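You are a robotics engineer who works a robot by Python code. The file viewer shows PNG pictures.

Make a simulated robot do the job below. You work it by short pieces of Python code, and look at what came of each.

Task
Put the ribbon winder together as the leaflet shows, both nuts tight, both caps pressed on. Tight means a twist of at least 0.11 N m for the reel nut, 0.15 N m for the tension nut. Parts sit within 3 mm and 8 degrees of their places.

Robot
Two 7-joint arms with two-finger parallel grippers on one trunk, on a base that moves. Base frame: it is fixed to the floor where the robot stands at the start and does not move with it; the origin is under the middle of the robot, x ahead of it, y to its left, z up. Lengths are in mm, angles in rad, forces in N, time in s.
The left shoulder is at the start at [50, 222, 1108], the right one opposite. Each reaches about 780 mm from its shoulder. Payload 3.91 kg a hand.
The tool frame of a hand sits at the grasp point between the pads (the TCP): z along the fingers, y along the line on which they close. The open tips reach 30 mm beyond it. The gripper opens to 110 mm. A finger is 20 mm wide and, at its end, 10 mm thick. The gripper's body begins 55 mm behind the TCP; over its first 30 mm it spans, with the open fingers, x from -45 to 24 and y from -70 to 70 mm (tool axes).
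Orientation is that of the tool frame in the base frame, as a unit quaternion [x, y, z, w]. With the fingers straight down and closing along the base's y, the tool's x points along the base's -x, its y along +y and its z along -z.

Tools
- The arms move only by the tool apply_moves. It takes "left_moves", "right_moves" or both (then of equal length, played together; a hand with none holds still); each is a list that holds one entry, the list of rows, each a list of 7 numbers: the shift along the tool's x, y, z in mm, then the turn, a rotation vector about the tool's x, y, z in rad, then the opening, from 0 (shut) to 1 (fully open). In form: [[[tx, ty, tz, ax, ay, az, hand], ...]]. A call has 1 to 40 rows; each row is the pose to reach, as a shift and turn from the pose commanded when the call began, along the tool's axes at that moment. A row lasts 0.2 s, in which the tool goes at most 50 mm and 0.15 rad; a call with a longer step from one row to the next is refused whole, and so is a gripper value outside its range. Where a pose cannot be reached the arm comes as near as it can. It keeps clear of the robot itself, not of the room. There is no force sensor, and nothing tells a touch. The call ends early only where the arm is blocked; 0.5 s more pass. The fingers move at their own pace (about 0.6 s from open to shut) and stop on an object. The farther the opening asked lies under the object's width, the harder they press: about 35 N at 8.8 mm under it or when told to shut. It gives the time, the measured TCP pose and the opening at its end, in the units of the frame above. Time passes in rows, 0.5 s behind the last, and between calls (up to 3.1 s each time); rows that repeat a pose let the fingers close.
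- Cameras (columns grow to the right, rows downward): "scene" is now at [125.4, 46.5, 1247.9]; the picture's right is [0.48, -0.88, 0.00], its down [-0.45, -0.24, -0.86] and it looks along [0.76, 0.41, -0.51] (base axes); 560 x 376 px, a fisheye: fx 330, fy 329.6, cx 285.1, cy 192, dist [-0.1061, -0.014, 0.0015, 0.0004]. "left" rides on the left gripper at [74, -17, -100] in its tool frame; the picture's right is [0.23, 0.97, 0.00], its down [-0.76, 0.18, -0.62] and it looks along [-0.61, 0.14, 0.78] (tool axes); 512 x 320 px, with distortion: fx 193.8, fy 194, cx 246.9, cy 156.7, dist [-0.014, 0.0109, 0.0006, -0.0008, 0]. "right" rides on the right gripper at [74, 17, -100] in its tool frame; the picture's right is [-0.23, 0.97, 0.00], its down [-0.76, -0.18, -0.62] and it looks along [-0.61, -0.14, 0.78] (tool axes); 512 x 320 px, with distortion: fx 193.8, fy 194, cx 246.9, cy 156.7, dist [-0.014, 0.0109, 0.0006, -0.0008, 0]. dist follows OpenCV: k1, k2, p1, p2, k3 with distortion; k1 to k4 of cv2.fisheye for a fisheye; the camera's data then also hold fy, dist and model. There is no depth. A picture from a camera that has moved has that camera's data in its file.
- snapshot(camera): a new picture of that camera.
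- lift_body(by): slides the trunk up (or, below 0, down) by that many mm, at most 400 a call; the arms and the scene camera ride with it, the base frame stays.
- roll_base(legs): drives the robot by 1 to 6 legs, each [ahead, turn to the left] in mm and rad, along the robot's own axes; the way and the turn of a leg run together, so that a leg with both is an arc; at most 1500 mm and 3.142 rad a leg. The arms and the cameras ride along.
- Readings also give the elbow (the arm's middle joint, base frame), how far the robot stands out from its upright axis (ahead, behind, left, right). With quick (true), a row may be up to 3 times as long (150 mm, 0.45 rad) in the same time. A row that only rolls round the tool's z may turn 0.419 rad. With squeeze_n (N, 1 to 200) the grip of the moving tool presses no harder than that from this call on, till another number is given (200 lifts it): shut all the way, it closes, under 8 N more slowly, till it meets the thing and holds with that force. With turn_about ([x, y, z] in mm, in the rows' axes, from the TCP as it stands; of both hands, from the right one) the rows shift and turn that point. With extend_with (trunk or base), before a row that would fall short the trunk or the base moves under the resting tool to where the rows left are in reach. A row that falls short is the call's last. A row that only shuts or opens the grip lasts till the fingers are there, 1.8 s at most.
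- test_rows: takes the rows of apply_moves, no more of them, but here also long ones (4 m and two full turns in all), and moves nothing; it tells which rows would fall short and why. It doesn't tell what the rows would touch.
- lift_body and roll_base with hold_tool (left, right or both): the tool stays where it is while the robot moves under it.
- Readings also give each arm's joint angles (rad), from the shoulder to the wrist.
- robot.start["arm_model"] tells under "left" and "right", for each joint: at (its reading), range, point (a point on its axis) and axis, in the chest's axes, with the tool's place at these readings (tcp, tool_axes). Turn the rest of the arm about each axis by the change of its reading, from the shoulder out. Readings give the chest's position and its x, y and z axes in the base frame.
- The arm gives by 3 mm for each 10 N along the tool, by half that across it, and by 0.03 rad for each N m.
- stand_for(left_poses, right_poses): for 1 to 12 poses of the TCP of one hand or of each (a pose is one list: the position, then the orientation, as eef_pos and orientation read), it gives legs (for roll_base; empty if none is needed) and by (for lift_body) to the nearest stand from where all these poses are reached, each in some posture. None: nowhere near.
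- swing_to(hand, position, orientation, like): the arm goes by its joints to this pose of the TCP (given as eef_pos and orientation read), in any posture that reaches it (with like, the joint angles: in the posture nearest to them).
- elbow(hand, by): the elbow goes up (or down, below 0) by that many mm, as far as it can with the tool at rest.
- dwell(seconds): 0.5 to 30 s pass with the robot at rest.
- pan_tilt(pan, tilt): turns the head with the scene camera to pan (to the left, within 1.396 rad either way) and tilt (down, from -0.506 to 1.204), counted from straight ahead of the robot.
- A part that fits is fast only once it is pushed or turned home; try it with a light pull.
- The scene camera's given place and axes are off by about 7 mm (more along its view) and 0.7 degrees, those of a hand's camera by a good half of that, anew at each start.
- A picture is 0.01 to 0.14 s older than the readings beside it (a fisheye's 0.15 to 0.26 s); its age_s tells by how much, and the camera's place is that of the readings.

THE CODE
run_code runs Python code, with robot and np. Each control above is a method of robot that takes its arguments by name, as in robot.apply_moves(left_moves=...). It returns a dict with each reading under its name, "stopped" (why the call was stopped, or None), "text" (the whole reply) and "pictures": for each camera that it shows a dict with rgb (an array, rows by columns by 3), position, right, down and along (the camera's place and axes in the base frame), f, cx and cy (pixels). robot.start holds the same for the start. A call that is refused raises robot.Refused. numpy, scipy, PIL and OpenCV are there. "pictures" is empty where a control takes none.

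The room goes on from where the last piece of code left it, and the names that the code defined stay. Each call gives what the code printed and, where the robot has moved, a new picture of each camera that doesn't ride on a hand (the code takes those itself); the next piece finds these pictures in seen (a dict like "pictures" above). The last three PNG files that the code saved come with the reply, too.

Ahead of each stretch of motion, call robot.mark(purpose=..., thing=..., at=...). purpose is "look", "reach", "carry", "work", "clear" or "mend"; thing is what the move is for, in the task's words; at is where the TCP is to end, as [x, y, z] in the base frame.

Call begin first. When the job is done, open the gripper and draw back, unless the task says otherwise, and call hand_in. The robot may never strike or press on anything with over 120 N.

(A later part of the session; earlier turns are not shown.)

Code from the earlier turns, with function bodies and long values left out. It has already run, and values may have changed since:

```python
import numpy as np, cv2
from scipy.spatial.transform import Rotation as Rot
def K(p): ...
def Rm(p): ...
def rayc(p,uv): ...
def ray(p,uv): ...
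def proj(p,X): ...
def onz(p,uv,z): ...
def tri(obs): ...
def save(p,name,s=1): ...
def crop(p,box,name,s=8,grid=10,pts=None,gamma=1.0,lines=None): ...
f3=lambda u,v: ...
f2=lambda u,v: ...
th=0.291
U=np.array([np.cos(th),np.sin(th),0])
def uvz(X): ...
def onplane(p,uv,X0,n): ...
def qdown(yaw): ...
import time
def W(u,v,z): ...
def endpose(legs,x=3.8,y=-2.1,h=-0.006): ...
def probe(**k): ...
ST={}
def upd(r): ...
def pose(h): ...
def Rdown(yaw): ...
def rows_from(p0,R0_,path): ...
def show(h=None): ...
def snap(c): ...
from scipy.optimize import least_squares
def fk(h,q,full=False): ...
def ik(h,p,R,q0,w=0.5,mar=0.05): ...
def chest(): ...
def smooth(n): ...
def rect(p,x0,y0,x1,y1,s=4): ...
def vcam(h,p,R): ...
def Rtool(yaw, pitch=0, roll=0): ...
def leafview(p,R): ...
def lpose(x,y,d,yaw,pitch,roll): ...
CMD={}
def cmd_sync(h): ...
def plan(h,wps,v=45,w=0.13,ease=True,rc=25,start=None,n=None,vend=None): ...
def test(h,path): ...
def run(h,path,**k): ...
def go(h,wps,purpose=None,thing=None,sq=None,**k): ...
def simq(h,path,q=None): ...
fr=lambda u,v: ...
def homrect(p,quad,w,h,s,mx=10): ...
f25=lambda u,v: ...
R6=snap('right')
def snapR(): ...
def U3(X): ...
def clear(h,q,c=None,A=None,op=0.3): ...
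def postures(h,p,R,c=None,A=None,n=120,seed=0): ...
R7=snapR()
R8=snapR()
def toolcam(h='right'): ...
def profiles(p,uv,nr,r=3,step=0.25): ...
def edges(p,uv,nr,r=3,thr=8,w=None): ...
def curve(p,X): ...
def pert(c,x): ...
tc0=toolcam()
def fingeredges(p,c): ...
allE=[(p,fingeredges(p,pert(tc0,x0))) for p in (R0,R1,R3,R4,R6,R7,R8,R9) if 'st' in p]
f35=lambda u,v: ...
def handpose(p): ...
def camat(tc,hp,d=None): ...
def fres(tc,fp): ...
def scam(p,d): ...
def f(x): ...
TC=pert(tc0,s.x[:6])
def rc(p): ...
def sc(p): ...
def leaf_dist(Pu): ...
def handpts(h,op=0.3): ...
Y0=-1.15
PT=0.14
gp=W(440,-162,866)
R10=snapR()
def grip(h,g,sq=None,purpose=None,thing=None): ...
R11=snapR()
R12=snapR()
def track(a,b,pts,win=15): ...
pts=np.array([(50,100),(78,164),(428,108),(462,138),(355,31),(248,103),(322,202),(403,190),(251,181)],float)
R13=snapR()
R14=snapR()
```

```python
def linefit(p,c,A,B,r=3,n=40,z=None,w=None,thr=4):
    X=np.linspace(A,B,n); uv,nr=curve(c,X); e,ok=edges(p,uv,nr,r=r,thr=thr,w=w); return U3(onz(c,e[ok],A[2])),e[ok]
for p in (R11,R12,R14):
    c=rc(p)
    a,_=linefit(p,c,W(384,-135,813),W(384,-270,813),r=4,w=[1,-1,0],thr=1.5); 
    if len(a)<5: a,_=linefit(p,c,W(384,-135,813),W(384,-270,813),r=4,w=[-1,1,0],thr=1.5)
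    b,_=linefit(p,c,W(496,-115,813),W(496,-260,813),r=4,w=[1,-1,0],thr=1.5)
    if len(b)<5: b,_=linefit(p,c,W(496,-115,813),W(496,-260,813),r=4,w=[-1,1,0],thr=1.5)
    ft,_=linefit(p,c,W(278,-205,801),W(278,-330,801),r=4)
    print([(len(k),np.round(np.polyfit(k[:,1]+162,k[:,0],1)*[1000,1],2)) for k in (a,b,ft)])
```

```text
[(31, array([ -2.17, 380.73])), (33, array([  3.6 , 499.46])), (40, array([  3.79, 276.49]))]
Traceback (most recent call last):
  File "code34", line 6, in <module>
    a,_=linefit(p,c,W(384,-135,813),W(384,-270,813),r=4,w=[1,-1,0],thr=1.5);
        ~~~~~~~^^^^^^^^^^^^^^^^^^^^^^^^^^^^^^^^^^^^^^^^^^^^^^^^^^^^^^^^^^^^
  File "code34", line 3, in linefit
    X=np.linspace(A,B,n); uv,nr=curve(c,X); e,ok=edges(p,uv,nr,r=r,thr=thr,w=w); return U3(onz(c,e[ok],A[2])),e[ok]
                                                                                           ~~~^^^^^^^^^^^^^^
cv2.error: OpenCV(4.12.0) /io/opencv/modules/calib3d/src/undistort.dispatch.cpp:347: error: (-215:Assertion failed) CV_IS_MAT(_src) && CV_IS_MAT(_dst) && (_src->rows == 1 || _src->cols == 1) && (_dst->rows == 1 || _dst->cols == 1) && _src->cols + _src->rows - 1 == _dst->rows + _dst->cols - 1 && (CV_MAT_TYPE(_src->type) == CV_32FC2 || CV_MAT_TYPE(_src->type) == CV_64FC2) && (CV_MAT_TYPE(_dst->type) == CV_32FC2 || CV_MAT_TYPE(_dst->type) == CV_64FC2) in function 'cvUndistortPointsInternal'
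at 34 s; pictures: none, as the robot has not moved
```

```python
def linefit(p,c,A,B,r=3,n=40,ws=(None,),thr=4):
    X=np.linspace(A,B,n); uv,nr=curve(c,X)
    e,ok=max([edges(p,uv,nr,r=r,thr=thr,w=w) for w in ws],key=lambda a:a[1].sum())
    return (U3(onz(c,e[ok],A[2])) if ok.any() else np.zeros((0,3))),e[ok]
GW=([1,-1,0],[-1,1,0])
for p in (R11,R12,R14):
    c=rc(p)
    a,_=linefit(p,c,W(381,-135,813),W(381,-270,813),r=6,ws=GW,thr=3); 
    b,_=linefit(p,c,W(498,-115,813),W(498,-260,813),r=6,ws=GW,thr=3)
    ft,_=linefit(p,c,W(278,-205,801),W(278,-330,801),r=4)
    print([(len(k),np.round(np.polyfit(k[:,1]+162,k[:,0],1)*[1000,1],2)) for k in (a,b,ft)])
```

```text
[(40, array([ -0.38, 380.81])), (34, array([-11.31, 499.47])), (40, array([  3.79, 276.49]))]
[(40, array([  5.41, 380.82])), (33, array([ -1.98, 499.62])), (40, array([  6.27, 275.52]))]
[(40, array([-10.54, 378.09])), (36, array([-30.23, 497.16])), (40, array([  4.55, 275.99]))]
at 34 s; pictures: none, as the robot has not moved
```

```python
path=plan('right',[(W(413,-122,872),Rtool(Y0+0.1,PT),0)],v=10)
print(len(path),[clear('right',x[0]) for x in simq('right',path)][::2])
go('right',[(W(413,-122,872),Rtool(Y0+0.1,PT),0)],'carry','base plate',v=10)
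R15=snapR(); c=rc(R15); print(uvz(handpose(R15)[0]))
save(R15['rgb'][:215],'a.png',3)
```

```text
6 [array([ 77.,  34., 148., 127.]), array([ 79.,  32., 145., 122.]), array([ 80.,  32., 143., 121.])]
right 6 rows t 35.3 uvz [ 413.93 -132.01  867.6 ] err [ 3.76 -9.32 -4.4 ] rot [ -6.28  -6.55 -12.07] w 7.7 j [ 1.67  1.56 -2.19  1.    1.71 -1.11  1.42]
[ 413.18 -130.18  869.32]
at 35 s; pictures: scene, a.png
```

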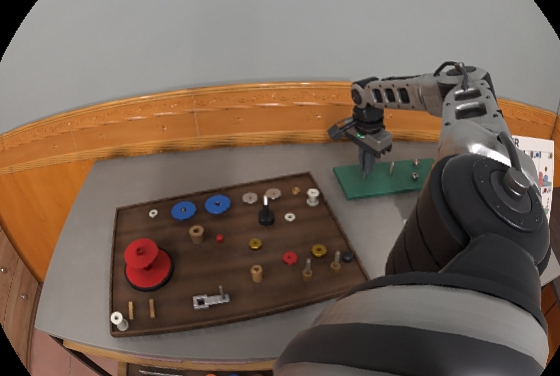

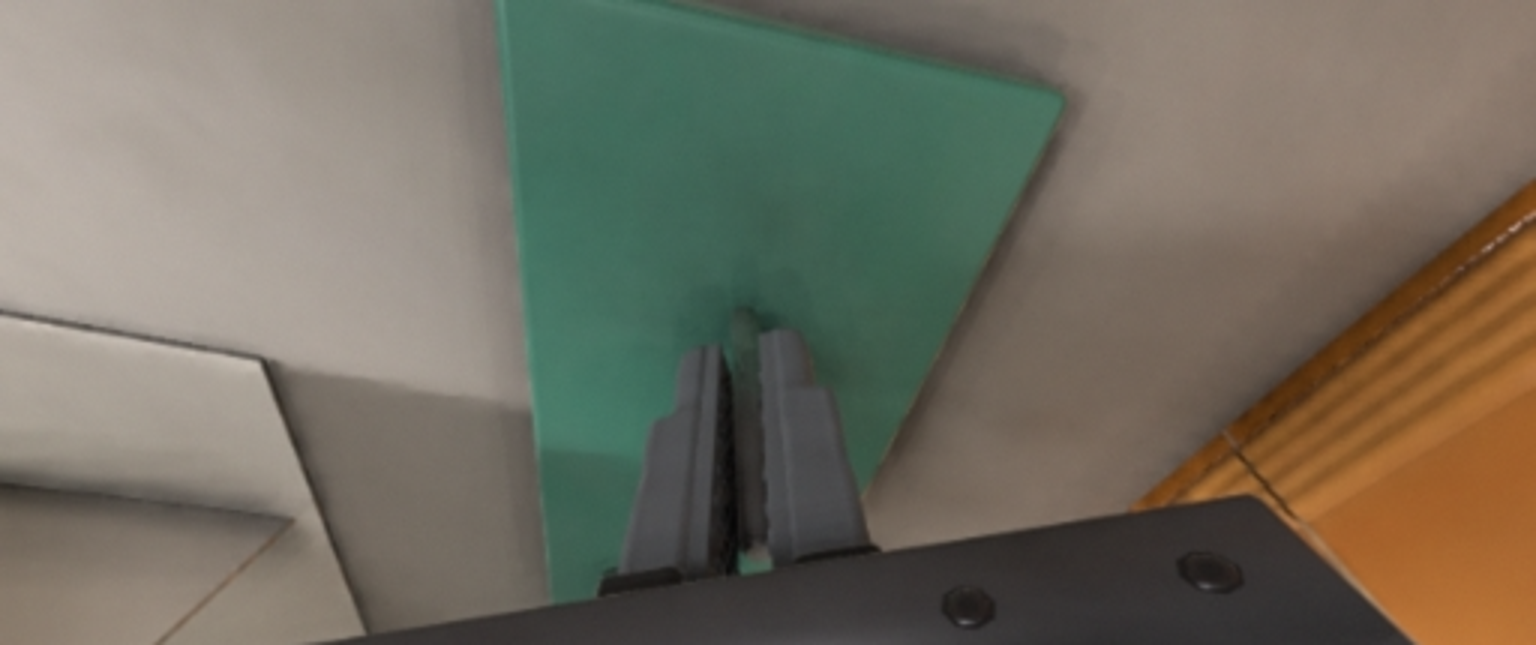

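```python
pm=W(413.5,-130,868); Rg=Rtool(Y0+0.09,PT)
path=[(pm,Rg,0.0),(pm,Rg,0.25)]+plan('right',[(pm+[0,0,55],Rg,0.4),(W(405,-150,955),Rtool(-1.0,0.05),0.55)],start=(pm,Rg,0.25),v=35)
print(test('right',path),[clear('right',x[0]) for x in simq('right',path)][::2])
robot.mark(purpose='clear',thing='base plate',at=list(path[-1][0]))
run('right',path); show('right')
PICS=[]; P1=snapR(); save(P1['rgb'][:215],'a.png',3.5)
```

```text
every row is in reach [array([ 81.,  30., 139., 116.]), array([ 83.,  32., 139., 123.]), array([ 91.,  41., 130., 103.])]
right 6 rows t 37.3 uvz [ 405.48 -150.46  956.9 ] err [ 0.59 -0.31  1.9 ] rot [ 4.64 -2.88  0.49] w 61.0 j [ 1.81  1.71 -1.9   1.04  1.54 -1.46  1.25]
right [887.6 280.2 956.9] uvz [ 405.48 -150.46  956.9 ] w 61.0 j [1.813, 1.707, -1.895, 1.042, 1.539, -1.463, 1.25] elb [ 116.43 -192.29 1170.9 ]
t 37.3 robot [126.0, 317.5, 1.198] trunk [-425.0, 57.0] stopped None
at 37 s; pictures: scene, a.png
```

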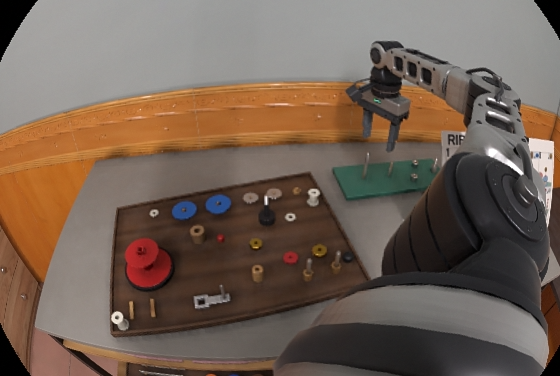

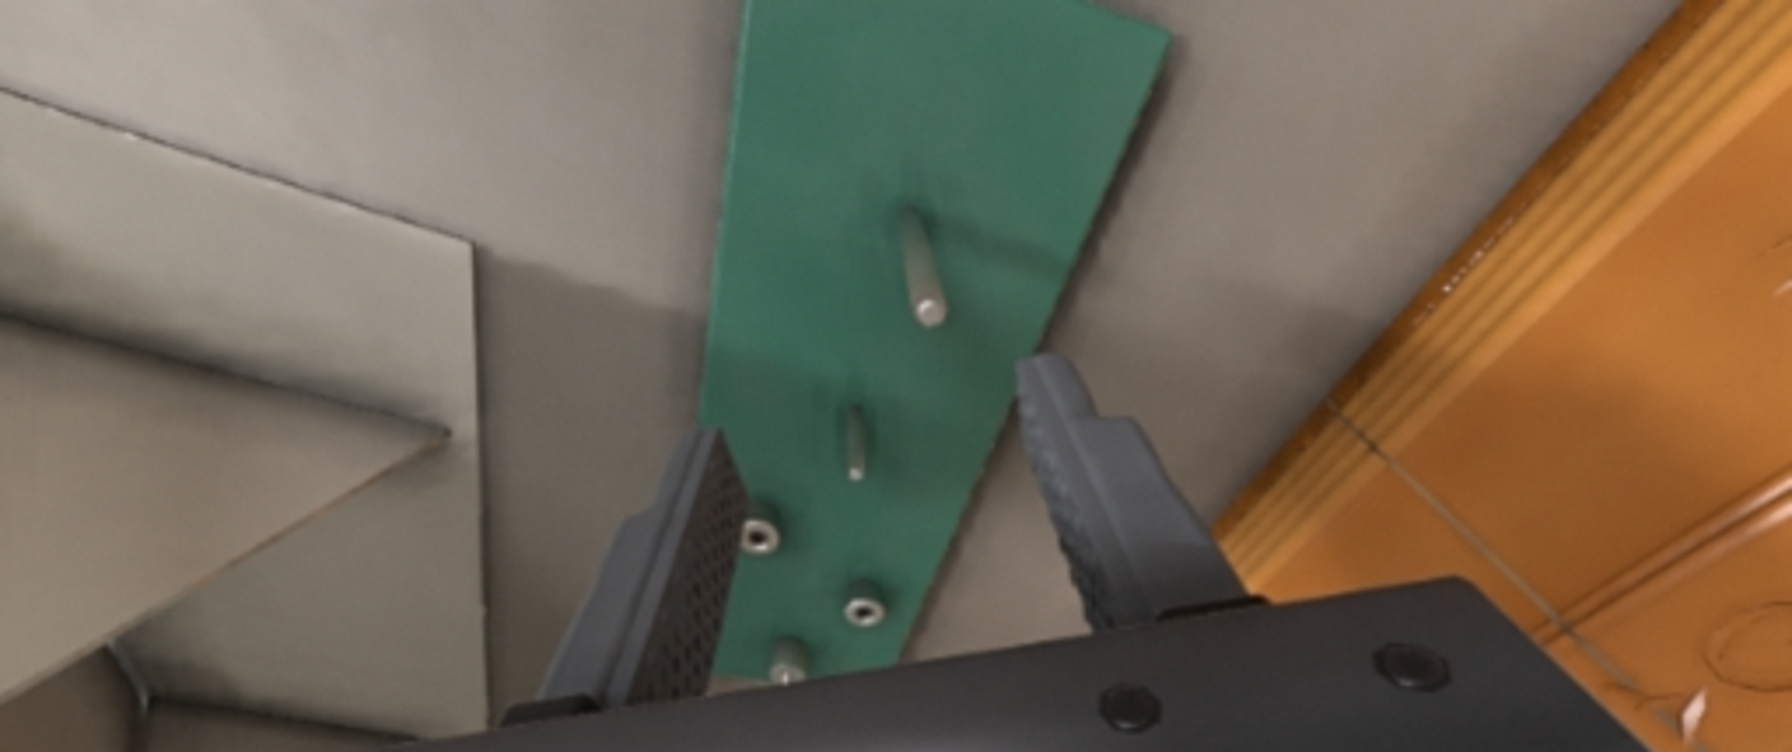

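```python
cmd_sync('left'); c,Ac=chest(); hd=np.arctan2(Ac[1,0],Ac[0,0])-th
lp=c*[1,1,0]+Ac@np.array([180,310,0.])+[0,0,CMD['left'][0][2]]
go('left',[(lp,Rtool(hd-0.5,-0.4),1)],'look','room for the robot at the table')
L4=snap('left'); save(L4['rgb'][:220],'a.png',3)
```

```text
left 7 rows t 39.3 uvz [-444.71  436.34 1246.6 ] err [ 0.31  0.07 -0.88] rot [ 2.32 -2.27  8.86] w 110.1 j [ 0.31  2.35  0.31  2.16 -0.54  2.01 -3.01]
at 39 s; pictures: scene, a.png
```

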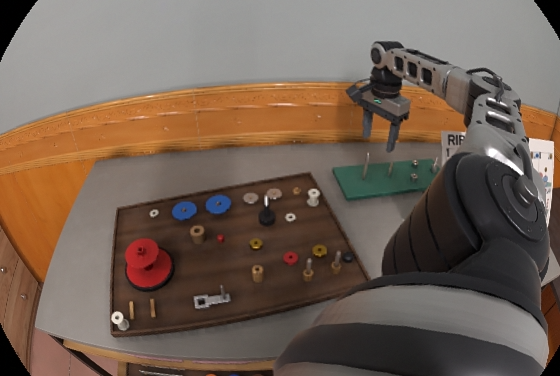

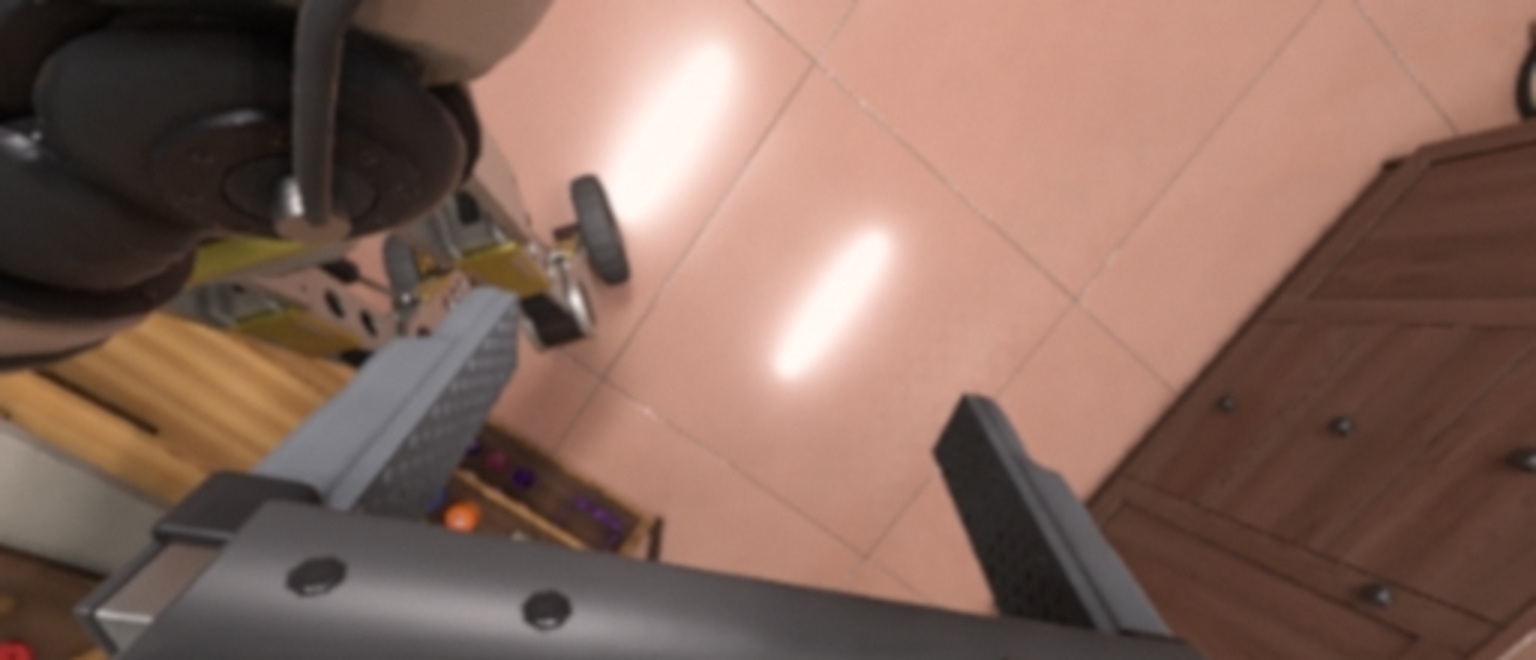

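```python
c,Ac=chest(); rf=lambda X:Ac.T@(X-c*[1,1,0])
for n,uv,z in [('wheel back',(590,176),100),('wheel front',(620,282),100),('wheel outer',(615,215),100),('wheel top outer',(615,215),200),('wheel inner',(575,215),100),('right wheel',(400,240),100),('knee outer',(593,325),480),('knee inner',(542,350),480),('hip',(520,190),750),('hip',(530,250),600),('rknee',(355,360),480)]:
    print(n,rf(onz(L4,f3(*uv),z)))
print('shelf',uvz(onz(L4,f3(650,515),100)),uvz(onz(L4,f3(485,422),100)))
crop(L4,(50,20,240,150),'a.png',s=8,grid=10,gamma=0.8)
```

```text
wheel back [-129.03  197.27  100.02]
wheel front [ 72.99 187.46 100.01]
wheel outer [-49.74 220.09 100.02]
wheel top outer [-34.32 227.01 200.02]
wheel inner [-70.52 144.93 100.02]
right wheel [-117.49 -193.7    99.99]
knee outer [140.48 166.52 480.01]
knee inner [153.28  84.06 480.  ]
hip [  6.24 187.04 750.02]
hip [ 37.33 144.12 600.01]
rknee [  92.04 -171.15  479.98]
shelf [-24.74 606.19 100.  ] [ -6.48 199.47 100.  ]
at 39 s; pictures: a.png
```

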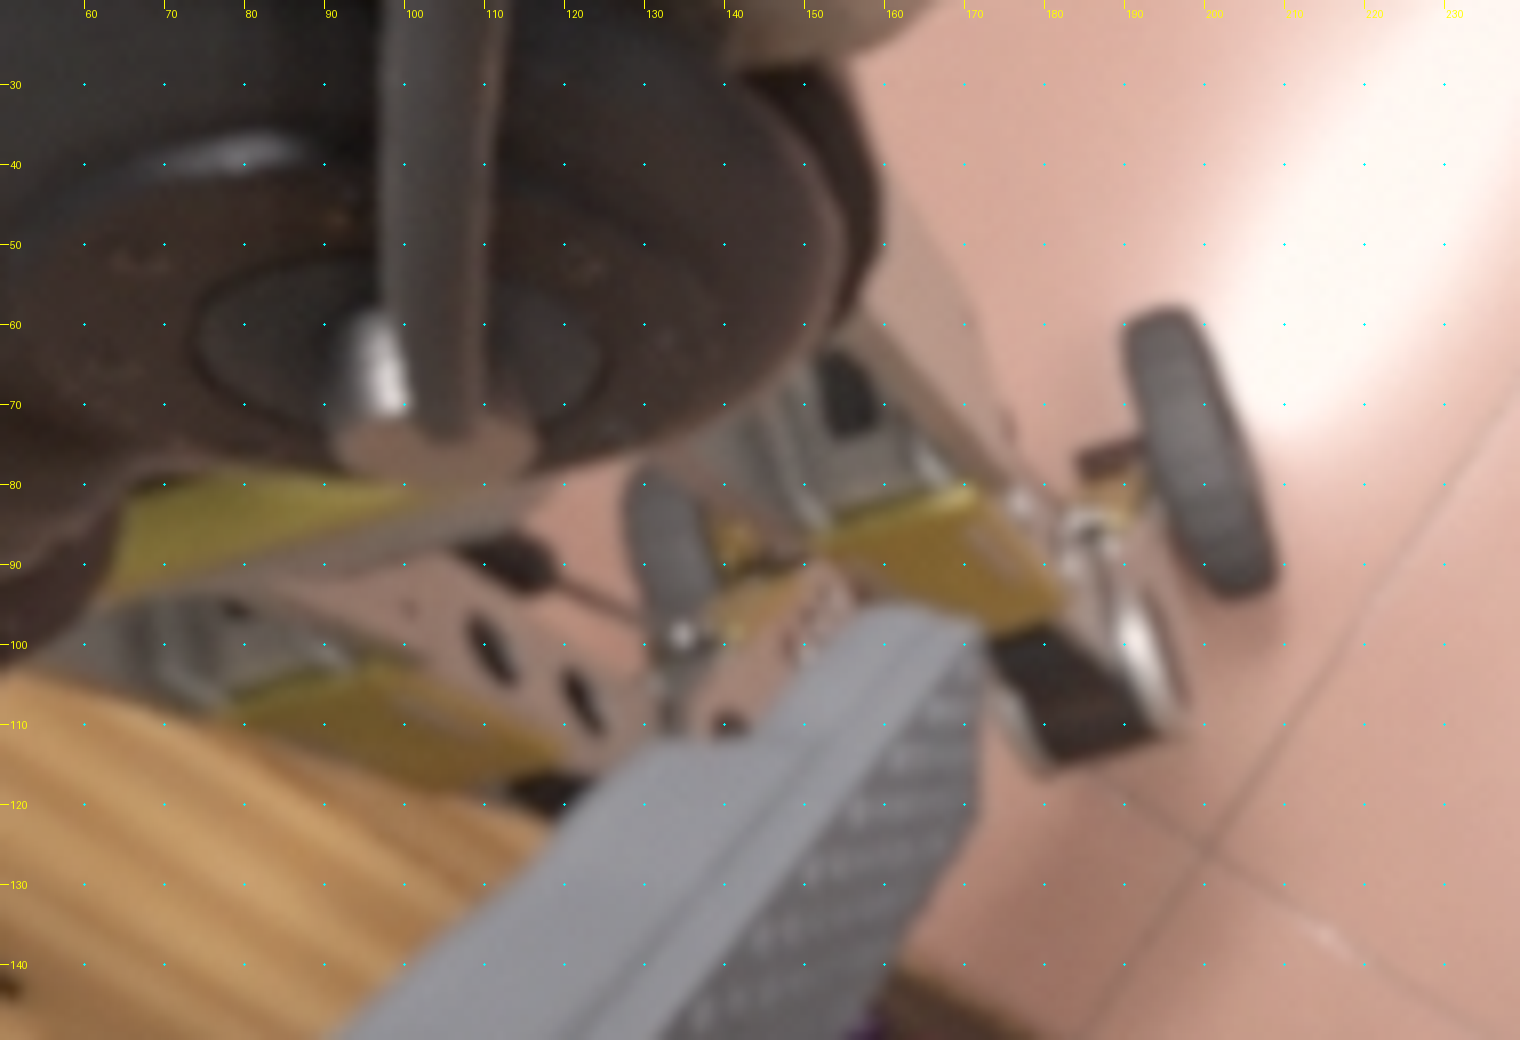

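```python
robot.mark(purpose='reach',thing='washer',at=list(CMD['right'][0]+Ac@np.array([55,0,0])))
r=upd(robot.roll_base(legs=[[55,0]])); show('right'); print(uvz(ST['chest position']),ST['stands out'])
cmd_sync('left')
P2=snap('right'); hp=handpose(P2); CMD['right']=[hp[0],hp[1],0.55]; PICS.append(P2)
print(uvz(hp[0]))
save(P2['rgb'][:215],'a.png',3)
path=plan('right',[(W(340,20,930),Rtool(-0.5),0.45),(W(305,61,880),Rtool(-0.4),0.4)])
print(test('right',path),[clear('right',x[0]) for x in simq('right',path)][::2])
```

```text
right [897.4 306.8 956.8] uvz [ 422.5  -127.79  956.8 ] w 61.0 j [1.813, 1.705, -1.895, 1.042, 1.538, -1.461, 1.251] elb [ 133.23 -171.74 1173.4 ]
t 42.1 robot [136.6, 345.3, 1.198] trunk [-425.0, 57.0] stopped stopped in leg 1: the robot was blocked (the scanner: something stands in the base's way); the commanded pose is now the measured one
[-294.56  125.91 1183.2 ] [309.0, 293.0, 505.0, 765.0]
[ 422.51 -125.81  957.59]
every row is in reach [array([ 85.,  53., 148., 122.]), array([ 87.,  61., 162., 138.]), array([ 84.,  74., 197., 176.]), array([ 81.,  79., 216., 201.])]
at 42 s; pictures: scene, a.png
```

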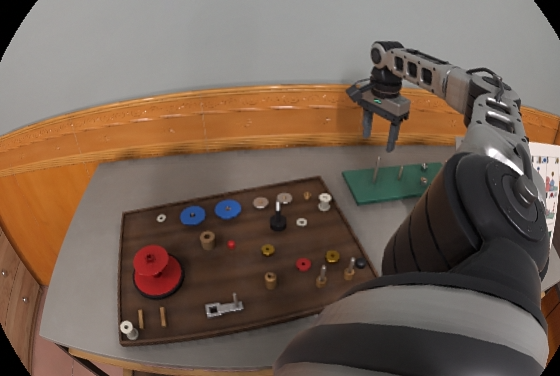

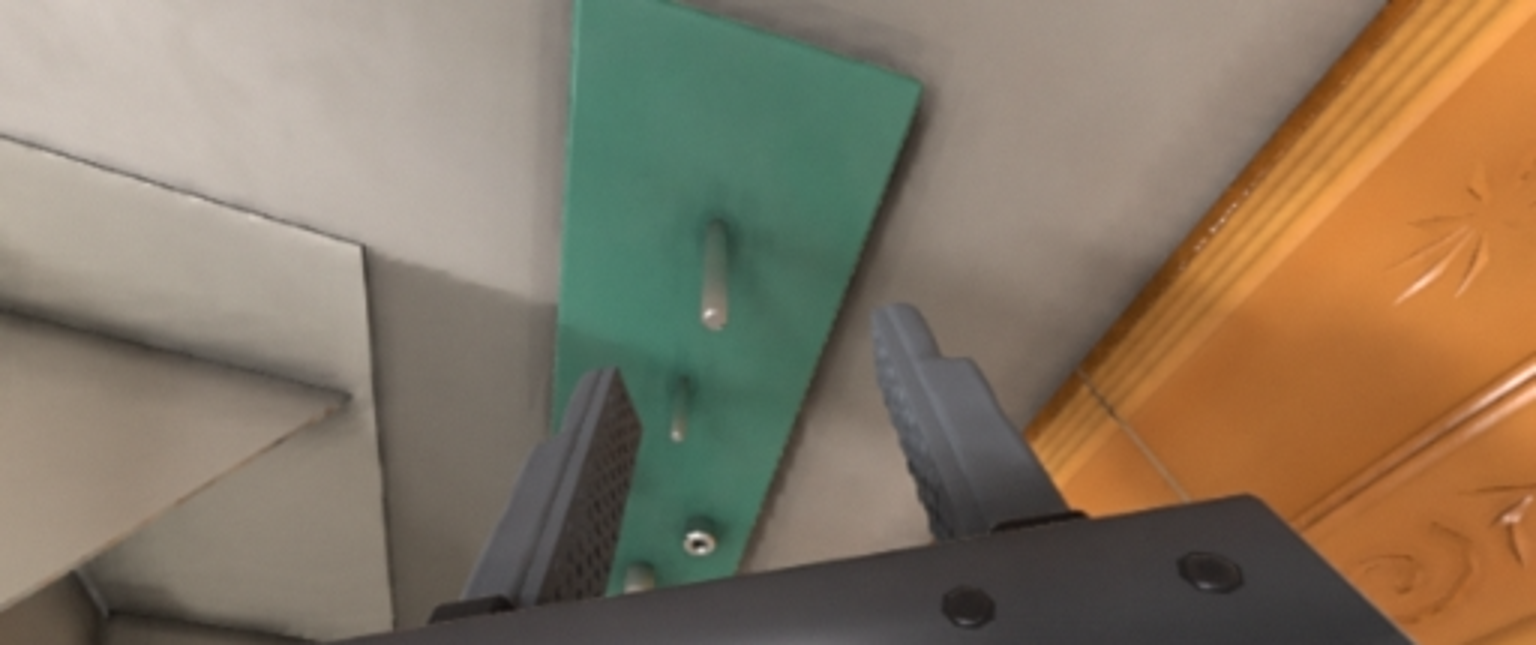

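```python
YW=-1.1; RW=Rtool(YW)
go('right',[(W(340,15,935),RW,0.4),(W(305,61,872),RW,0.33)],'reach','washer',rc=60)
P3=snapR(); c=rc(P3)
save(P3['rgb'][:215],'a.png',3.5)
```

```text
right 7 rows t 44.2 uvz [305.63  58.16 870.3 ] err [ 1.42 -2.54 -1.7 ] rot [ 1.05 -2.63 -1.05] w 36.0 j [ 1.6   1.62 -2.    1.71  1.51 -1.17  2.11]
at 44 s; pictures: scene, a.png
```

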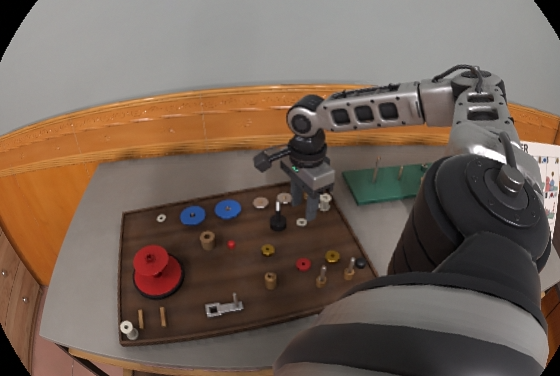

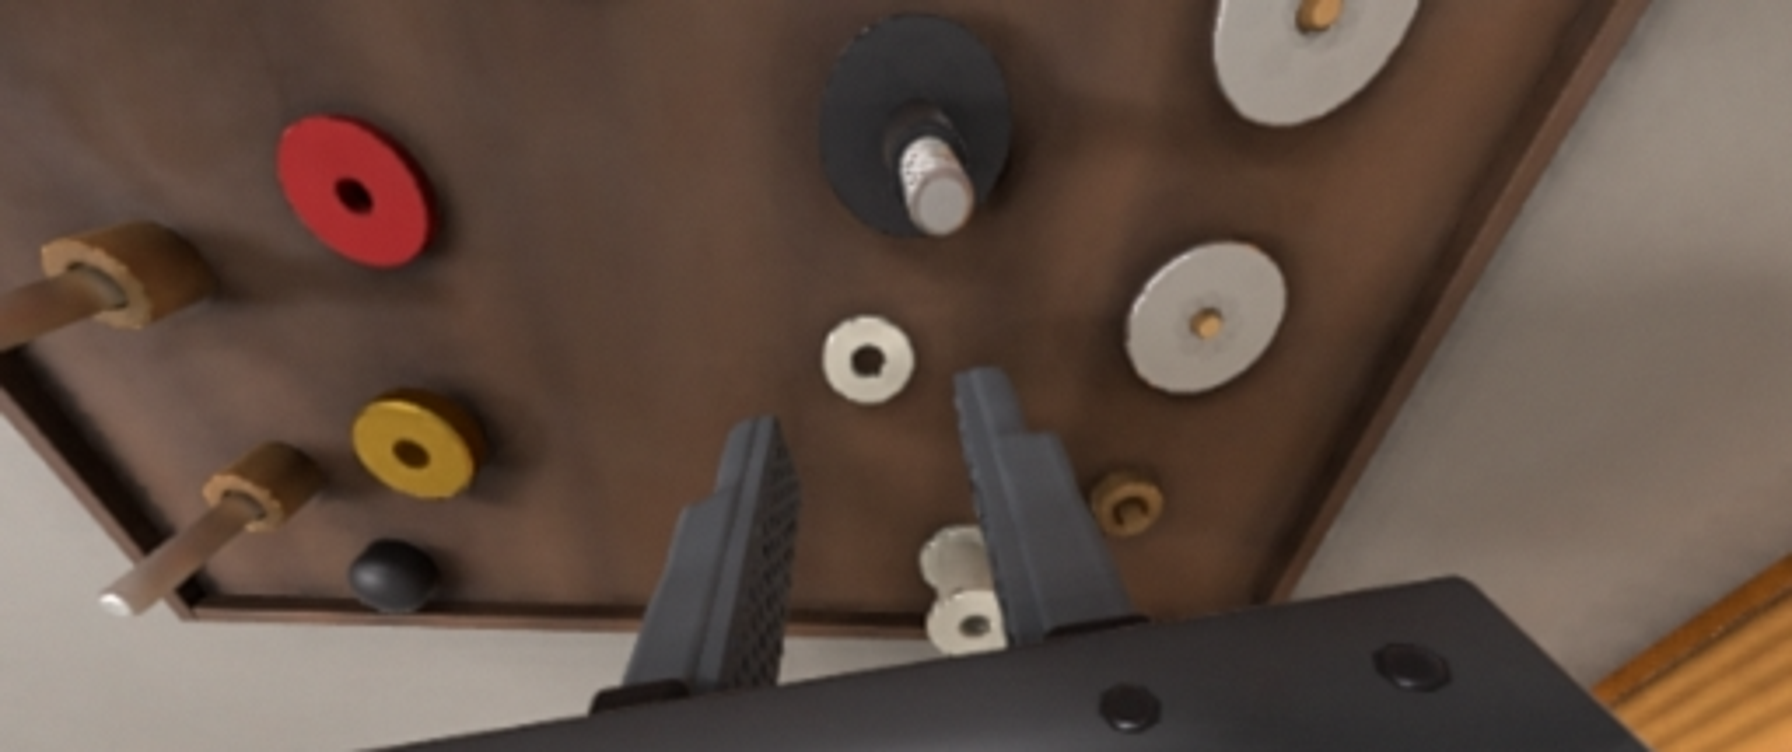

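```python
lib7=r'''
from scipy.sparse import lil_matrix
def gmask(p):
    if '_m' in p: return p['_m']
    m=np.zeros((320,512),np.uint8); w=p['st']['right_width']/2
    cv2.fillPoly(m,[np.array([(40,280),(88,205),(112,205),(420,160),(458,172),(485,220),(512,240),(512,320),(0,320)])],1)
    for s in(-1,1):
        for y1,z1 in((11,30),(17,2)):
            X=[[x,s*(w+y),z] for x in(-10,10) for y in(0,y1) for z in(z1,-55)]
            cv2.fillConvexPoly(m,cv2.convexHull(np.round(proj(TC,X)).astype(np.int32)),1)
    p['_m']=cv2.dilate(m,np.ones((5,5),np.uint8)); return p['_m']
def free(p,uv):
    m=gmask(p); i=np.clip(np.round(uv).astype(int),[0,0],[511,319]); return (m[i[:,1],i[:,0]]==0)&(uv[:,0]>3)&(uv[:,0]<508)&(uv[:,1]>3)&(uv[:,1]<316)
def ringpts(o,ang,f):
    """f: 0 top rim, 1 bottom rim, between: on the wall"""
    return np.c_[o[0]+o[2]*np.cos(ang),o[1]+o[2]*np.sin(ang),o[3]-o[4]*f]
def oedges(p,c,o,mode,r=2.0,thr=5,w=None,n=48):
    """o=[x,y,r,ztop,h]; returns ang,f,normal,edge"""
    d=c['position'][:2]-o[:2]; a0=np.arctan2(d[1],d[0]); D=np.linalg.norm(d); out=[]
    if ((np.array([o[0],o[1],o[3]])-c['position'])@Rm(c)[2])<30: return None
    hw=np.arccos(min(1,o[2]/max(D,1e-6)))
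    parts=[]
    ang=a0+np.linspace(hw+.05,2*np.pi-hw-.05,n//2+4); parts.append((ang,np.zeros(len(ang))))
    if hw>0.2 and mode in('sil','top','cyl'):
        ang=a0+np.linspace(-hw+.05,hw-.05,n//2); parts.append((ang,np.full(len(ang),0. if mode=='top' else 1.)))
    if mode in('rod','cyl','side') and hw>0.2:
        if mode=='side': parts=[]
        for s in(-1,1): parts.append((np.full(14,a0+s*hw),np.linspace(0.05,0.95,14)))
    for ang,f in parts:
        X=ringpts(o,ang,f); uv,nr=curve(c,X)
        outw=proj(c,X+0.3*np.c_[np.cos(ang),np.sin(ang),0*ang])-uv
        nr=nr*np.sign((nr*outw).sum(1))[:,None]
        if not np.isfinite(uv).all() or not free(p,uv).any(): continue
        e,ok=edges(p,uv,nr,r=r,thr=thr,w=w); ok&=free(p,uv)
        out.append((ang[ok],f[ok],nr[ok],e[ok]))
    if not out: return None
    out=[np.concatenate(x) for x in zip(*out)]
    return out if len(out[0])>=10 else None
def ores(c,o,E,b=0): return ((proj(c,ringpts(o,E[0],E[1]))-E[3])*E[2]).sum(1)+b
def fit1(p,c,o,mode,fr=(0,1),rs=(5,2.5,1.5),w=None,thr=5,prior=None):
    o=np.array(o,float); fr=list(fr); o0=o.copy()
    for r in rs:
        E=oedges(p,c,o,mode,r=r,w=w,thr=thr)
        if E is None: return None,None,None
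        def g(x):
            oo=o.copy(); oo[fr]=x; rr=ores(c,oo,E)
            return rr if prior is None else np.r_[rr,(x-o0[fr])/np.array(prior)*0.6]
        s=least_squares(g,o[fr],loss='cauchy',f_scale=0.4); o[fr]=s.x
    return o,E,np.median(np.abs(ores(c,o,E)))
def odraw(p,c,os_,name,half=30,s=10,E=None,ctr=None,gamma=0.8):
    os_=np.atleast_2d(os_); a=np.linspace(0,2*np.pi,50); L=[]
    for o in os_: L+=[proj(c,ringpts(o,a,np.full(50,f))) for f in(0,1)]
    m=np.mean(L[0]+L[1],0)/2 if ctr is None else ctr
    return crop(p,(round(m[0])-half,round(m[1])-half,round(m[0])+half,round(m[1])+half),name,s=s,lines=L,pts=None if E is None else E[3],gamma=gamma)
def ou(o): return np.r_[uvz([o[0],o[1],0])[:2],o[2:]]
def mk(u,v,r,zt,h): return np.r_[W(u,v,0)[:2],r,zt,h]
'''
open('lib7.py','w').write(lib7); exec(lib7)
BR=[-.33,-.33,-.33]
OBJ=dict(wash1=(mk(305.3,61.4,9.5,810,3),'sil',BR),wash2=(mk(339,374.5,9.5,810,3),'sil',BR),
 pad=(mk(193.3,72.8,13,812.5,6),'sil',[-1,.5,.5]),nutR=(mk(199,16.2,13,821,7),'top',[0,-.7,.7]),nutT=(mk(227.6,137.6,11.5,822,9),'top',[0,-.7,.7]),
 td1=(mk(374.7,91,15,820,2),'sil',BR),td2=(mk(365,145.4,15,820,2),'sil',BR),bd1=(mk(350.2,218.7,26,820,3),'sil',[.5,0,-.5]),bd2=(mk(336,297,26,820,3),'sil',[.5,0,-.5]),
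 core=(mk(258,256,13.5,834,26),'top',BR),handle=(mk(151.5,137.4,8.5,838,30),'top',BR),roll1=(mk(349,5,12,837.5,3),'sil',BR),flange=(mk(177,355,33,866,4),'far',[-1,.5,.5]))
TP=[R6,R7,R8,P3]
ED=[]
for i,p in enumerate(TP):
    c=rc(p)
    for n,(o,mode,w) in OBJ.items():
        o2,E,m=fit1(p,c,o,mode,fr=(0,1,2),w=w,rs=(3,2,1.5),prior=(3,3,1))
        if E is not None and len(E[0])>18: print(i,n,ou(o2),len(E[0]),round(m,2)); ED.append((i,n,E))
```

```text
0 wash1 [306.81  58.92  10.71 810.     3.  ] 52 0.1
0 wash2 [342.09 374.67  11.09 810.     3.  ] 52 0.04
0 pad [193.93  70.84  13.41 812.5    6.  ] 52 0.11
0 nutR [199.28  15.68  13.97 821.     7.  ] 52 0.25
0 nutT [227.42 137.49  12.31 822.     9.  ] 52 0.14
0 td1 [376.82  89.9   16.99 820.     2.  ] 52 0.05
0 td2 [365.45 143.76  16.65 820.     2.  ] 25 0.06
0 bd1 [351.68 217.59  29.18 820.     3.  ] 52 0.07
0 bd2 [336.55 295.96  29.11 820.     3.  ] 52 0.05
0 core [258.46 255.01  15.08 834.    26.  ] 52 0.06
0 handle [152.01 136.7    9.73 838.    30.  ] 52 0.16
0 roll1 [350.4    2.87  12.56 837.5    3.  ] 52 0.1
0 flange [177.5  354.72  35.96 866.     4.  ] 21 0.12
1 pad [193.13  72.8   13.31 812.5    6.  ] 52 0.09
1 nutR [198.25  18.08  14.06 821.     7.  ] 52 0.24
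1 nutT [226.35 139.    12.41 822.     9.  ] 52 0.14
1 td1 [374.93  92.03  16.79 820.     2.  ] 52 0.06
1 td2 [364.5  145.85  17.   820.     2.  ] 52 0.08
1 bd1 [350.52 219.46  28.98 820.     3.  ] 52 0.05
1 bd2 [335.29 297.63  29.06 820.     3.  ] 52 0.07
1 core [257.17 256.64  15.08 834.    26.  ] 52 0.07
1 handle [151.22 138.13   9.76 838.    30.  ] 52 0.13
1 flange [176.68 354.96  35.51 866.     4.  ] 26 0.04
2 wash1 [306.7   60.53  10.84 810.     3.  ] 52 0.05
2 nutR [199.62  16.08  13.94 821.     7.  ] 52 0.15
2 nutT [227.3  137.02  12.47 822.     9.  ] 27 0.1
2 td1 [376.59  91.15  16.53 820.     2.  ] 26 0.08
2 td2 [365.39 145.61  16.39 820.     2.  ] 23 0.11
2 bd1 [350.94 218.64  28.76 820.     3.  ] 52 0.14
2 bd2 [336.74 297.72  27.92 820.     3.  ] 20 0.28
2 roll1 [350.59   4.26  12.83 837.5    3.  ] 52 0.13
3 wash1 [305.99  60.77  10.68 810.     3.  ] 52 0.19
3 pad [192.25  72.1   12.41 812.5    6.  ] 43 0.4
3 nutR [199.97  17.    13.99 821.     7.  ] 52 0.23
3 td1 [375.77  91.68  16.55 820.     2.  ] 52 0.08
3 td2 [365.35 144.78  16.28 820.     2.  ] 26 0.11
at 44 s; pictures: none, as the robot has not moved
```

```python
def hpose(p):
    """best reading of the hand's pose: mean of the camera's and the TCP's"""
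    a,Ra=handpose(p); st=p['st']; b=np.array(st['right_eef_pos']); Rb=Rot.from_quat(st['right_orientation'])
    return (a+b)/2,Rot.from_rotvec(0.25*(Rb*Ra.inv()).as_rotvec())*Ra
def rc(p): return p['cal'] if 'cal' in p else camat(TC,hpose(p))
c1=rc(P1); c2=rc(P2)
for n,(a,b) in dict(p1=((930,311),(713,316)),p2=((856,472),(677,434)),s2=((863,610),(699,541))).items():
    X,e=tri([(c1,f35(*a)),(c2,f3(*b))]); print(n,uvz(X),e)
print([uvz(onz(c1,f35(*a),z)) for a,z in (((930,311),893),((856,472),857),((863,610),828),((758,536),828),((1166,38),813))])
ims=[]
for p in (P1,P2):
    c=rc(p)
    for o in (mk(414,-131,4,893,78),mk(422,-205,2.5,855,40)):
        o2,E,m=fit1(p,c,o,'rod',fr=(0,1,2,3),rs=(4,2.5,1.5),prior=(4,4,1,4),thr=3); print(ou(o2),m,len(E[0]))
        ims.append(np.array(odraw(p,c,o2,None,half=25,s=8,E=E)))
save(np.hstack(ims),'a.png')
```

```text
p1 [ 415.86 -134.79  890.95] [array([-0.3, -0.7]), array([0.3, 0.6])]
p2 [ 421.68 -206.63  858.9 ] [array([-0.2, -0.4]), array([0.2, 0.3])]
s2 [ 458.22 -303.07  827.5 ] [array([-0. , -0.1]), array([0. , 0.1])]
[array([ 415.85, -134.5 ,  893.  ]), array([ 422.51, -208.33,  857.  ]), array([ 458.18, -302.75,  828.  ]), array([ 400.  , -272.88,  828.  ]), array([468.27, -68.01, 813.  ])]
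[ 415.5  -134.13    3.68  893.77   78.  ] 0.19271864678081368 51
[ 422.36 -208.38    2.91  856.93   40.  ] 0.18982621099692545 50
[ 414.1  -130.21    3.55  892.53   78.  ] 0.2587692497372139 50
[ 421.59 -209.4     2.15  856.38   40.  ] 0.23685056176635844 49
at 44 s; pictures: a.png
```

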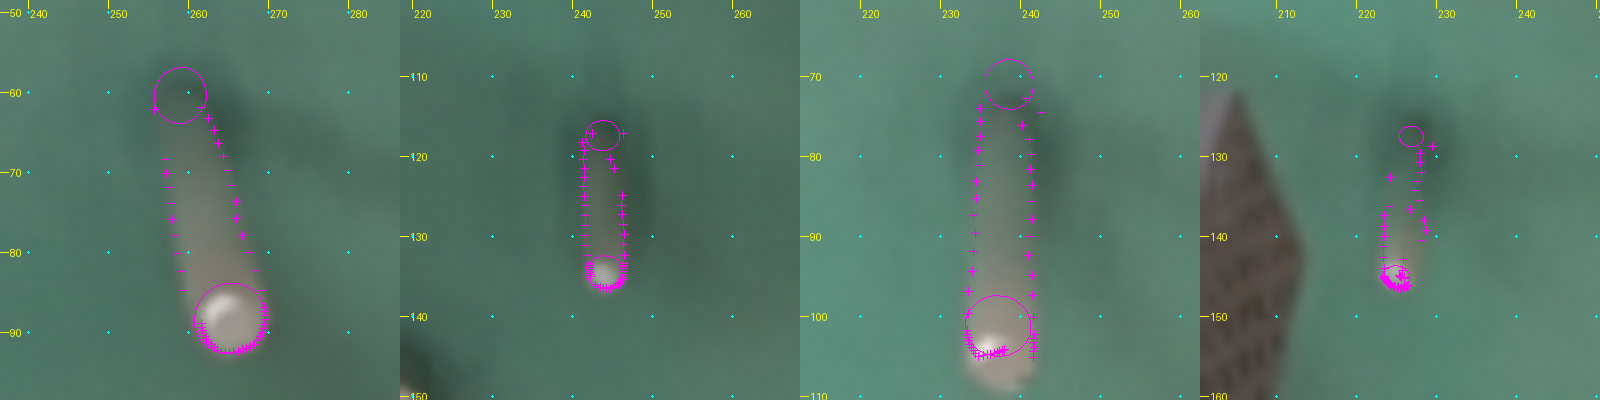

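```python
lib8=r'''
def bundle(pics,objs,ED,fing=True,fixcal=False,sp=0.5,sr=1.0,hprior=None,verbose=True):
    """objs: name->o ; ED: (pic index,name,E)"""
    nm=sorted({n for _,n,_ in ED}); HPs=[hpose(p) for p in pics]; npc=len(pics); o0=np.array([objs[n] for n in nm])
    def unpack(x): return pert(tc0,x[:6]),x[8:8+6*npc].reshape(-1,6),x[8+6*npc:].reshape(-1,6)
    def f(x):
        tc,D,Ob=unpack(x)
        r=[(x[:6]-XC)/0.003] if fixcal else [x[:3]/5,x[3:6]/8,fres(tc,x[6:8])]
        r+=[x[6:8]/0.5,(D/[sp,sp,sp,sr,sr,sr]).ravel(),((Ob[:,:5]-o0)/[5,5,1.5,5,1.0]).ravel(),Ob[:,5]/0.25]
        cs=[camat(tc,HPs[i],D[i]) for i in range(npc)]
        if hprior: r.append(np.array(hprior(dict(zip(nm,Ob)))))
        for i,n,E in ED:
            o=Ob[nm.index(n)]; e=ores(cs[i],o,E,o[5]); e=0.3*np.sign(e)*np.sqrt(np.log1p((e/0.3)**2))
            r.append(e/0.45)
        return np.concatenate(r)
    x0_=np.r_[XC,0,0,np.zeros(6*npc),np.c_[o0,np.zeros(len(nm))].ravel()]
    s=least_squares(f,x0_,max_nfev=25); tc,D,Ob=unpack(s.x); sd=np.sqrt(np.diag(np.linalg.pinv(s.jac.T@s.jac))); _,sD,sO=unpack(sd)
    if verbose:
        print('cal',s.x[:8],sd[:8]); print(D)
        for n,o,e in zip(nm,Ob,sO): print(n,ou(o),e[:4])
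    return s.x[:6],tc,[camat(tc,HPs[i],D[i]) for i in range(npc)],{n:o[:5] for n,o in zip(nm,Ob)},D
'''
open('lib8.py','w').write(lib8); exec(lib8)
XC=np.array([-3.57,-1.98,2.92,0.58,-10.98,6.83])
for n,r in dict(wash1=10.6,wash2=10.6,pad=13.2,nutR=14,nutT=12.4,td1=16.5,td2=16.5,bd1=29,bd2=29,core=15,handle=9.7,roll1=12.6,flange=35.7).items(): OBJ[n][0][2]=r
allE+=[(p,fingeredges(p,TC)) for p in (P1,P2,P3,R10)]
hp_=lambda o:[(o['wash1'][3]-o['wash2'][3])/0.05,(o['bd1'][3]-o['bd2'][3])/0.05,(o['td1'][3]-o['td2'][3])/0.05,(o['wash1'][2]-o['wash2'][2])/0.02,(o['bd1'][2]-o['bd2'][2])/0.02,(o['td1'][2]-o['td2'][2])/0.02]
t0=time.time()
xc,tc,cs,OB,D=bundle(TP,{n:v[0] for n,v in OBJ.items()},ED,hprior=hp_); print(time.time()-t0)
```

```text
cal [-4.19 -1.79  3.19  0.8  -7.93  8.45 -0.35  0.34] [0.23 0.21 0.28 1.01 1.6  1.54 0.09 0.08]
[[-0.1   0.23 -0.37  0.6   0.82  0.96]
 [ 0.36 -0.04  0.79 -0.3  -0.56  0.07]
 [-0.09 -0.05 -0.3   0.09  0.2  -0.74]
 [-0.16 -0.11  0.06  0.08 -0.29 -0.02]]
bd1 [350.24 218.37  28.59 819.06   2.75   0.2 ] [0.57 0.39 0.16 0.71]
bd2 [334.86 296.68  28.59 819.06   1.23   0.3 ] [0.6  0.45 0.16 0.71]
core [257.24 255.87  15.08 833.35  26.    -0.01] [0.68 0.4  0.36 1.31]
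flange [177.54 355.93  35.94 862.53   4.     0.02] [0.51 0.7  0.36 1.28]
handle [151.37 136.69   9.9  835.14  30.    -0.04] [0.72 0.9  0.3  2.89]
nutR [198.3   16.02  13.62 819.22   7.     0.38] [0.37 0.43 0.15 0.63]
nutT [226.95 137.52  12.36 819.17   9.     0.07] [0.4  0.31 0.23 0.69]
pad [192.4   72.56  12.98 812.25   3.42   0.43] [0.37 0.37 0.17 0.66]
roll1 [348.58   4.37  13.24 836.67   1.7   -0.14] [0.87 0.51 0.33 1.07]
td1 [375.11  90.98  16.61 818.66   1.19   0.18] [0.6  0.39 0.11 0.74]
td2 [364.79 144.74  16.61 818.65   1.46   0.23] [0.55 0.38 0.11 0.74]
wash1 [304.96  60.57  10.74 809.5    1.77   0.11] [0.47 0.38 0.14 0.73]
wash2 [340.63 375.2   10.74 809.5    3.16   0.1 ] [0.76 0.62 0.14 0.73]
20.574506282806396
at 44 s; pictures: none, as the robot has not moved
```

```python
XC=xc; TC=tc
for p,c in zip(TP,cs): p['cal']=c
for n in OB: OBJ[n]=(OB[n],)+OBJ[n][1:]
lib9=r'''
def hand_of(c):
    R=Rot.from_matrix(Rm(c).T@Rm(TC)); return c['position']-R.apply(TC['position']),R
def locate(p,names,sp=0.5,sr=1.2,rs=(3,1.5),verbose=True):
    """refine the camera pose of picture p on mapped things"""
    hp=hpose(p); d=np.zeros(6)
    for r in rs:
        c=camat(TC,hp,d); Es=[]
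        for n in names:
            o,mode,w=OBJ[n]; E=oedges(p,c,o,mode,r=r,w=w,thr=4)
            if E is not None and len(E[0])>15: Es.append((n,o,E))
        def f(x):
            c=camat(TC,hp,x); r_=[x/[sp,sp,sp,sr,sr,sr]]
            for n,o,E in Es:
                e=ores(c,o,E); e=e-np.median(e)*(len(e)>40); r_.append(0.3*np.sign(e)*np.sqrt(np.log1p((e/0.3)**2))/0.7)
            return np.concatenate(r_)
        d=least_squares(f,d).x
    p['cal']=camat(TC,hp,d)
    if verbose: print('located',d,[(n,round(float(np.median(np.abs(ores(p['cal'],o,E)))),2)) for n,o,E in Es])
    return p['cal']
def aim(p,target,Rt=None):
    """command that brings the hand from where picture p shows it to target"""
    hp,hR=hand_of(rc(p)); cp,cR=p['cmd']
    return np.array(target)+(cp-hp),(None if Rt is None else Rt*hR.inv()*cR)
def incam(p):
    """picture p in the tool frame, z flipped: x'=-x, y'=y, z'=-z (like the base frame under a hand at yaw 0)"""
    return camat(TC,(np.zeros(3),Rot.from_quat([0,1,0,0])))
'''
open('lib9.py','w').write(lib9); exec(lib9)
hp=hand_of(rc(P3)); print(uvz(hp[0]),(hp[1]*RW.inv()).as_rotvec()*1000)
o=OBJ['wash1'][0]
tp,tR=aim(P3,[o[0],o[1],836.5],RW)
go('right',[(tp,tR,0.3)],'reach','washer',v=18)
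P4=snapR(); c=locate(P4,['td1','nutR','pad','roll1','wash1']); hp=hand_of(c); print(uvz(hp[0]),uvz(hpose(P4)[0]))
odraw(P4,c,OBJ['wash1'][0],'a.png',half=45,s=10)
```

```text
[306.39  58.4  870.55] [ 0.24 -2.48  0.59]
right 4 rows t 45.3 uvz [304.48  61.63 837.5 ] err [ 1.32 -1.21 -0.45] rot [ 2.08 -3.27  2.17] w 33.9 j [ 1.53  1.56 -2.05  1.67  1.51 -1.04  2.12]
located [ 0.13 -1.06 -0.3  -0.06 -0.67 -1.05] [('td1', 0.07), ('nutR', 0.63), ('pad', 0.57), ('wash1', 0.17)]
[304.51  61.12 837.26] [304.7   62.18 837.57]
at 45 s; pictures: scene, a.png
```

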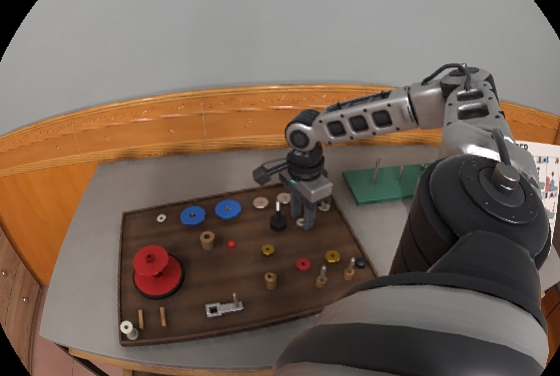

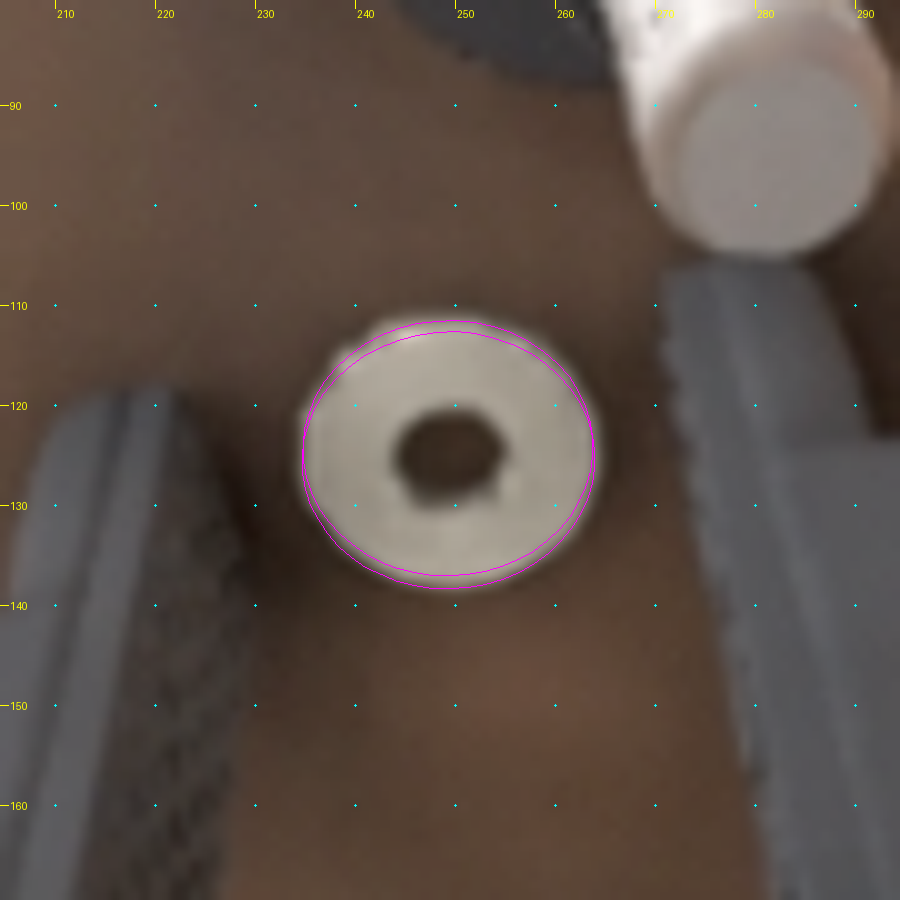

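```python
run('right',[(CMD['right'][0]-[0,0,0.7],CMD['right'][1],0.0)],squeeze_n=15)
P5=snapR(); c=locate(P5,['td1','nutR','pad','roll1']); hp=hand_of(c); print(uvz(hp[0]),uvz(hpose(P5)[0]),ST['right_width'])
odraw(P5,c,OBJ['wash1'][0],'a.png',half=45,s=10)
```

```text
right 1 rows t 46.4 uvz [304.23  61.81 837.5 ] err [ 1.02 -1.11  0.25] rot [-1.6  -1.69 -0.45] w 19.8 j [ 1.52  1.56 -2.05  1.67  1.52 -1.04  2.12]
located [ 0.37 -0.3  -0.67  0.25 -0.75 -1.34] [('td1', 0.09), ('nutR', 0.65), ('pad', 0.6)]
[304.19  61.25 837.25] [303.93  61.64 837.92] 19.8
at 46 s; pictures: scene, a.png
```

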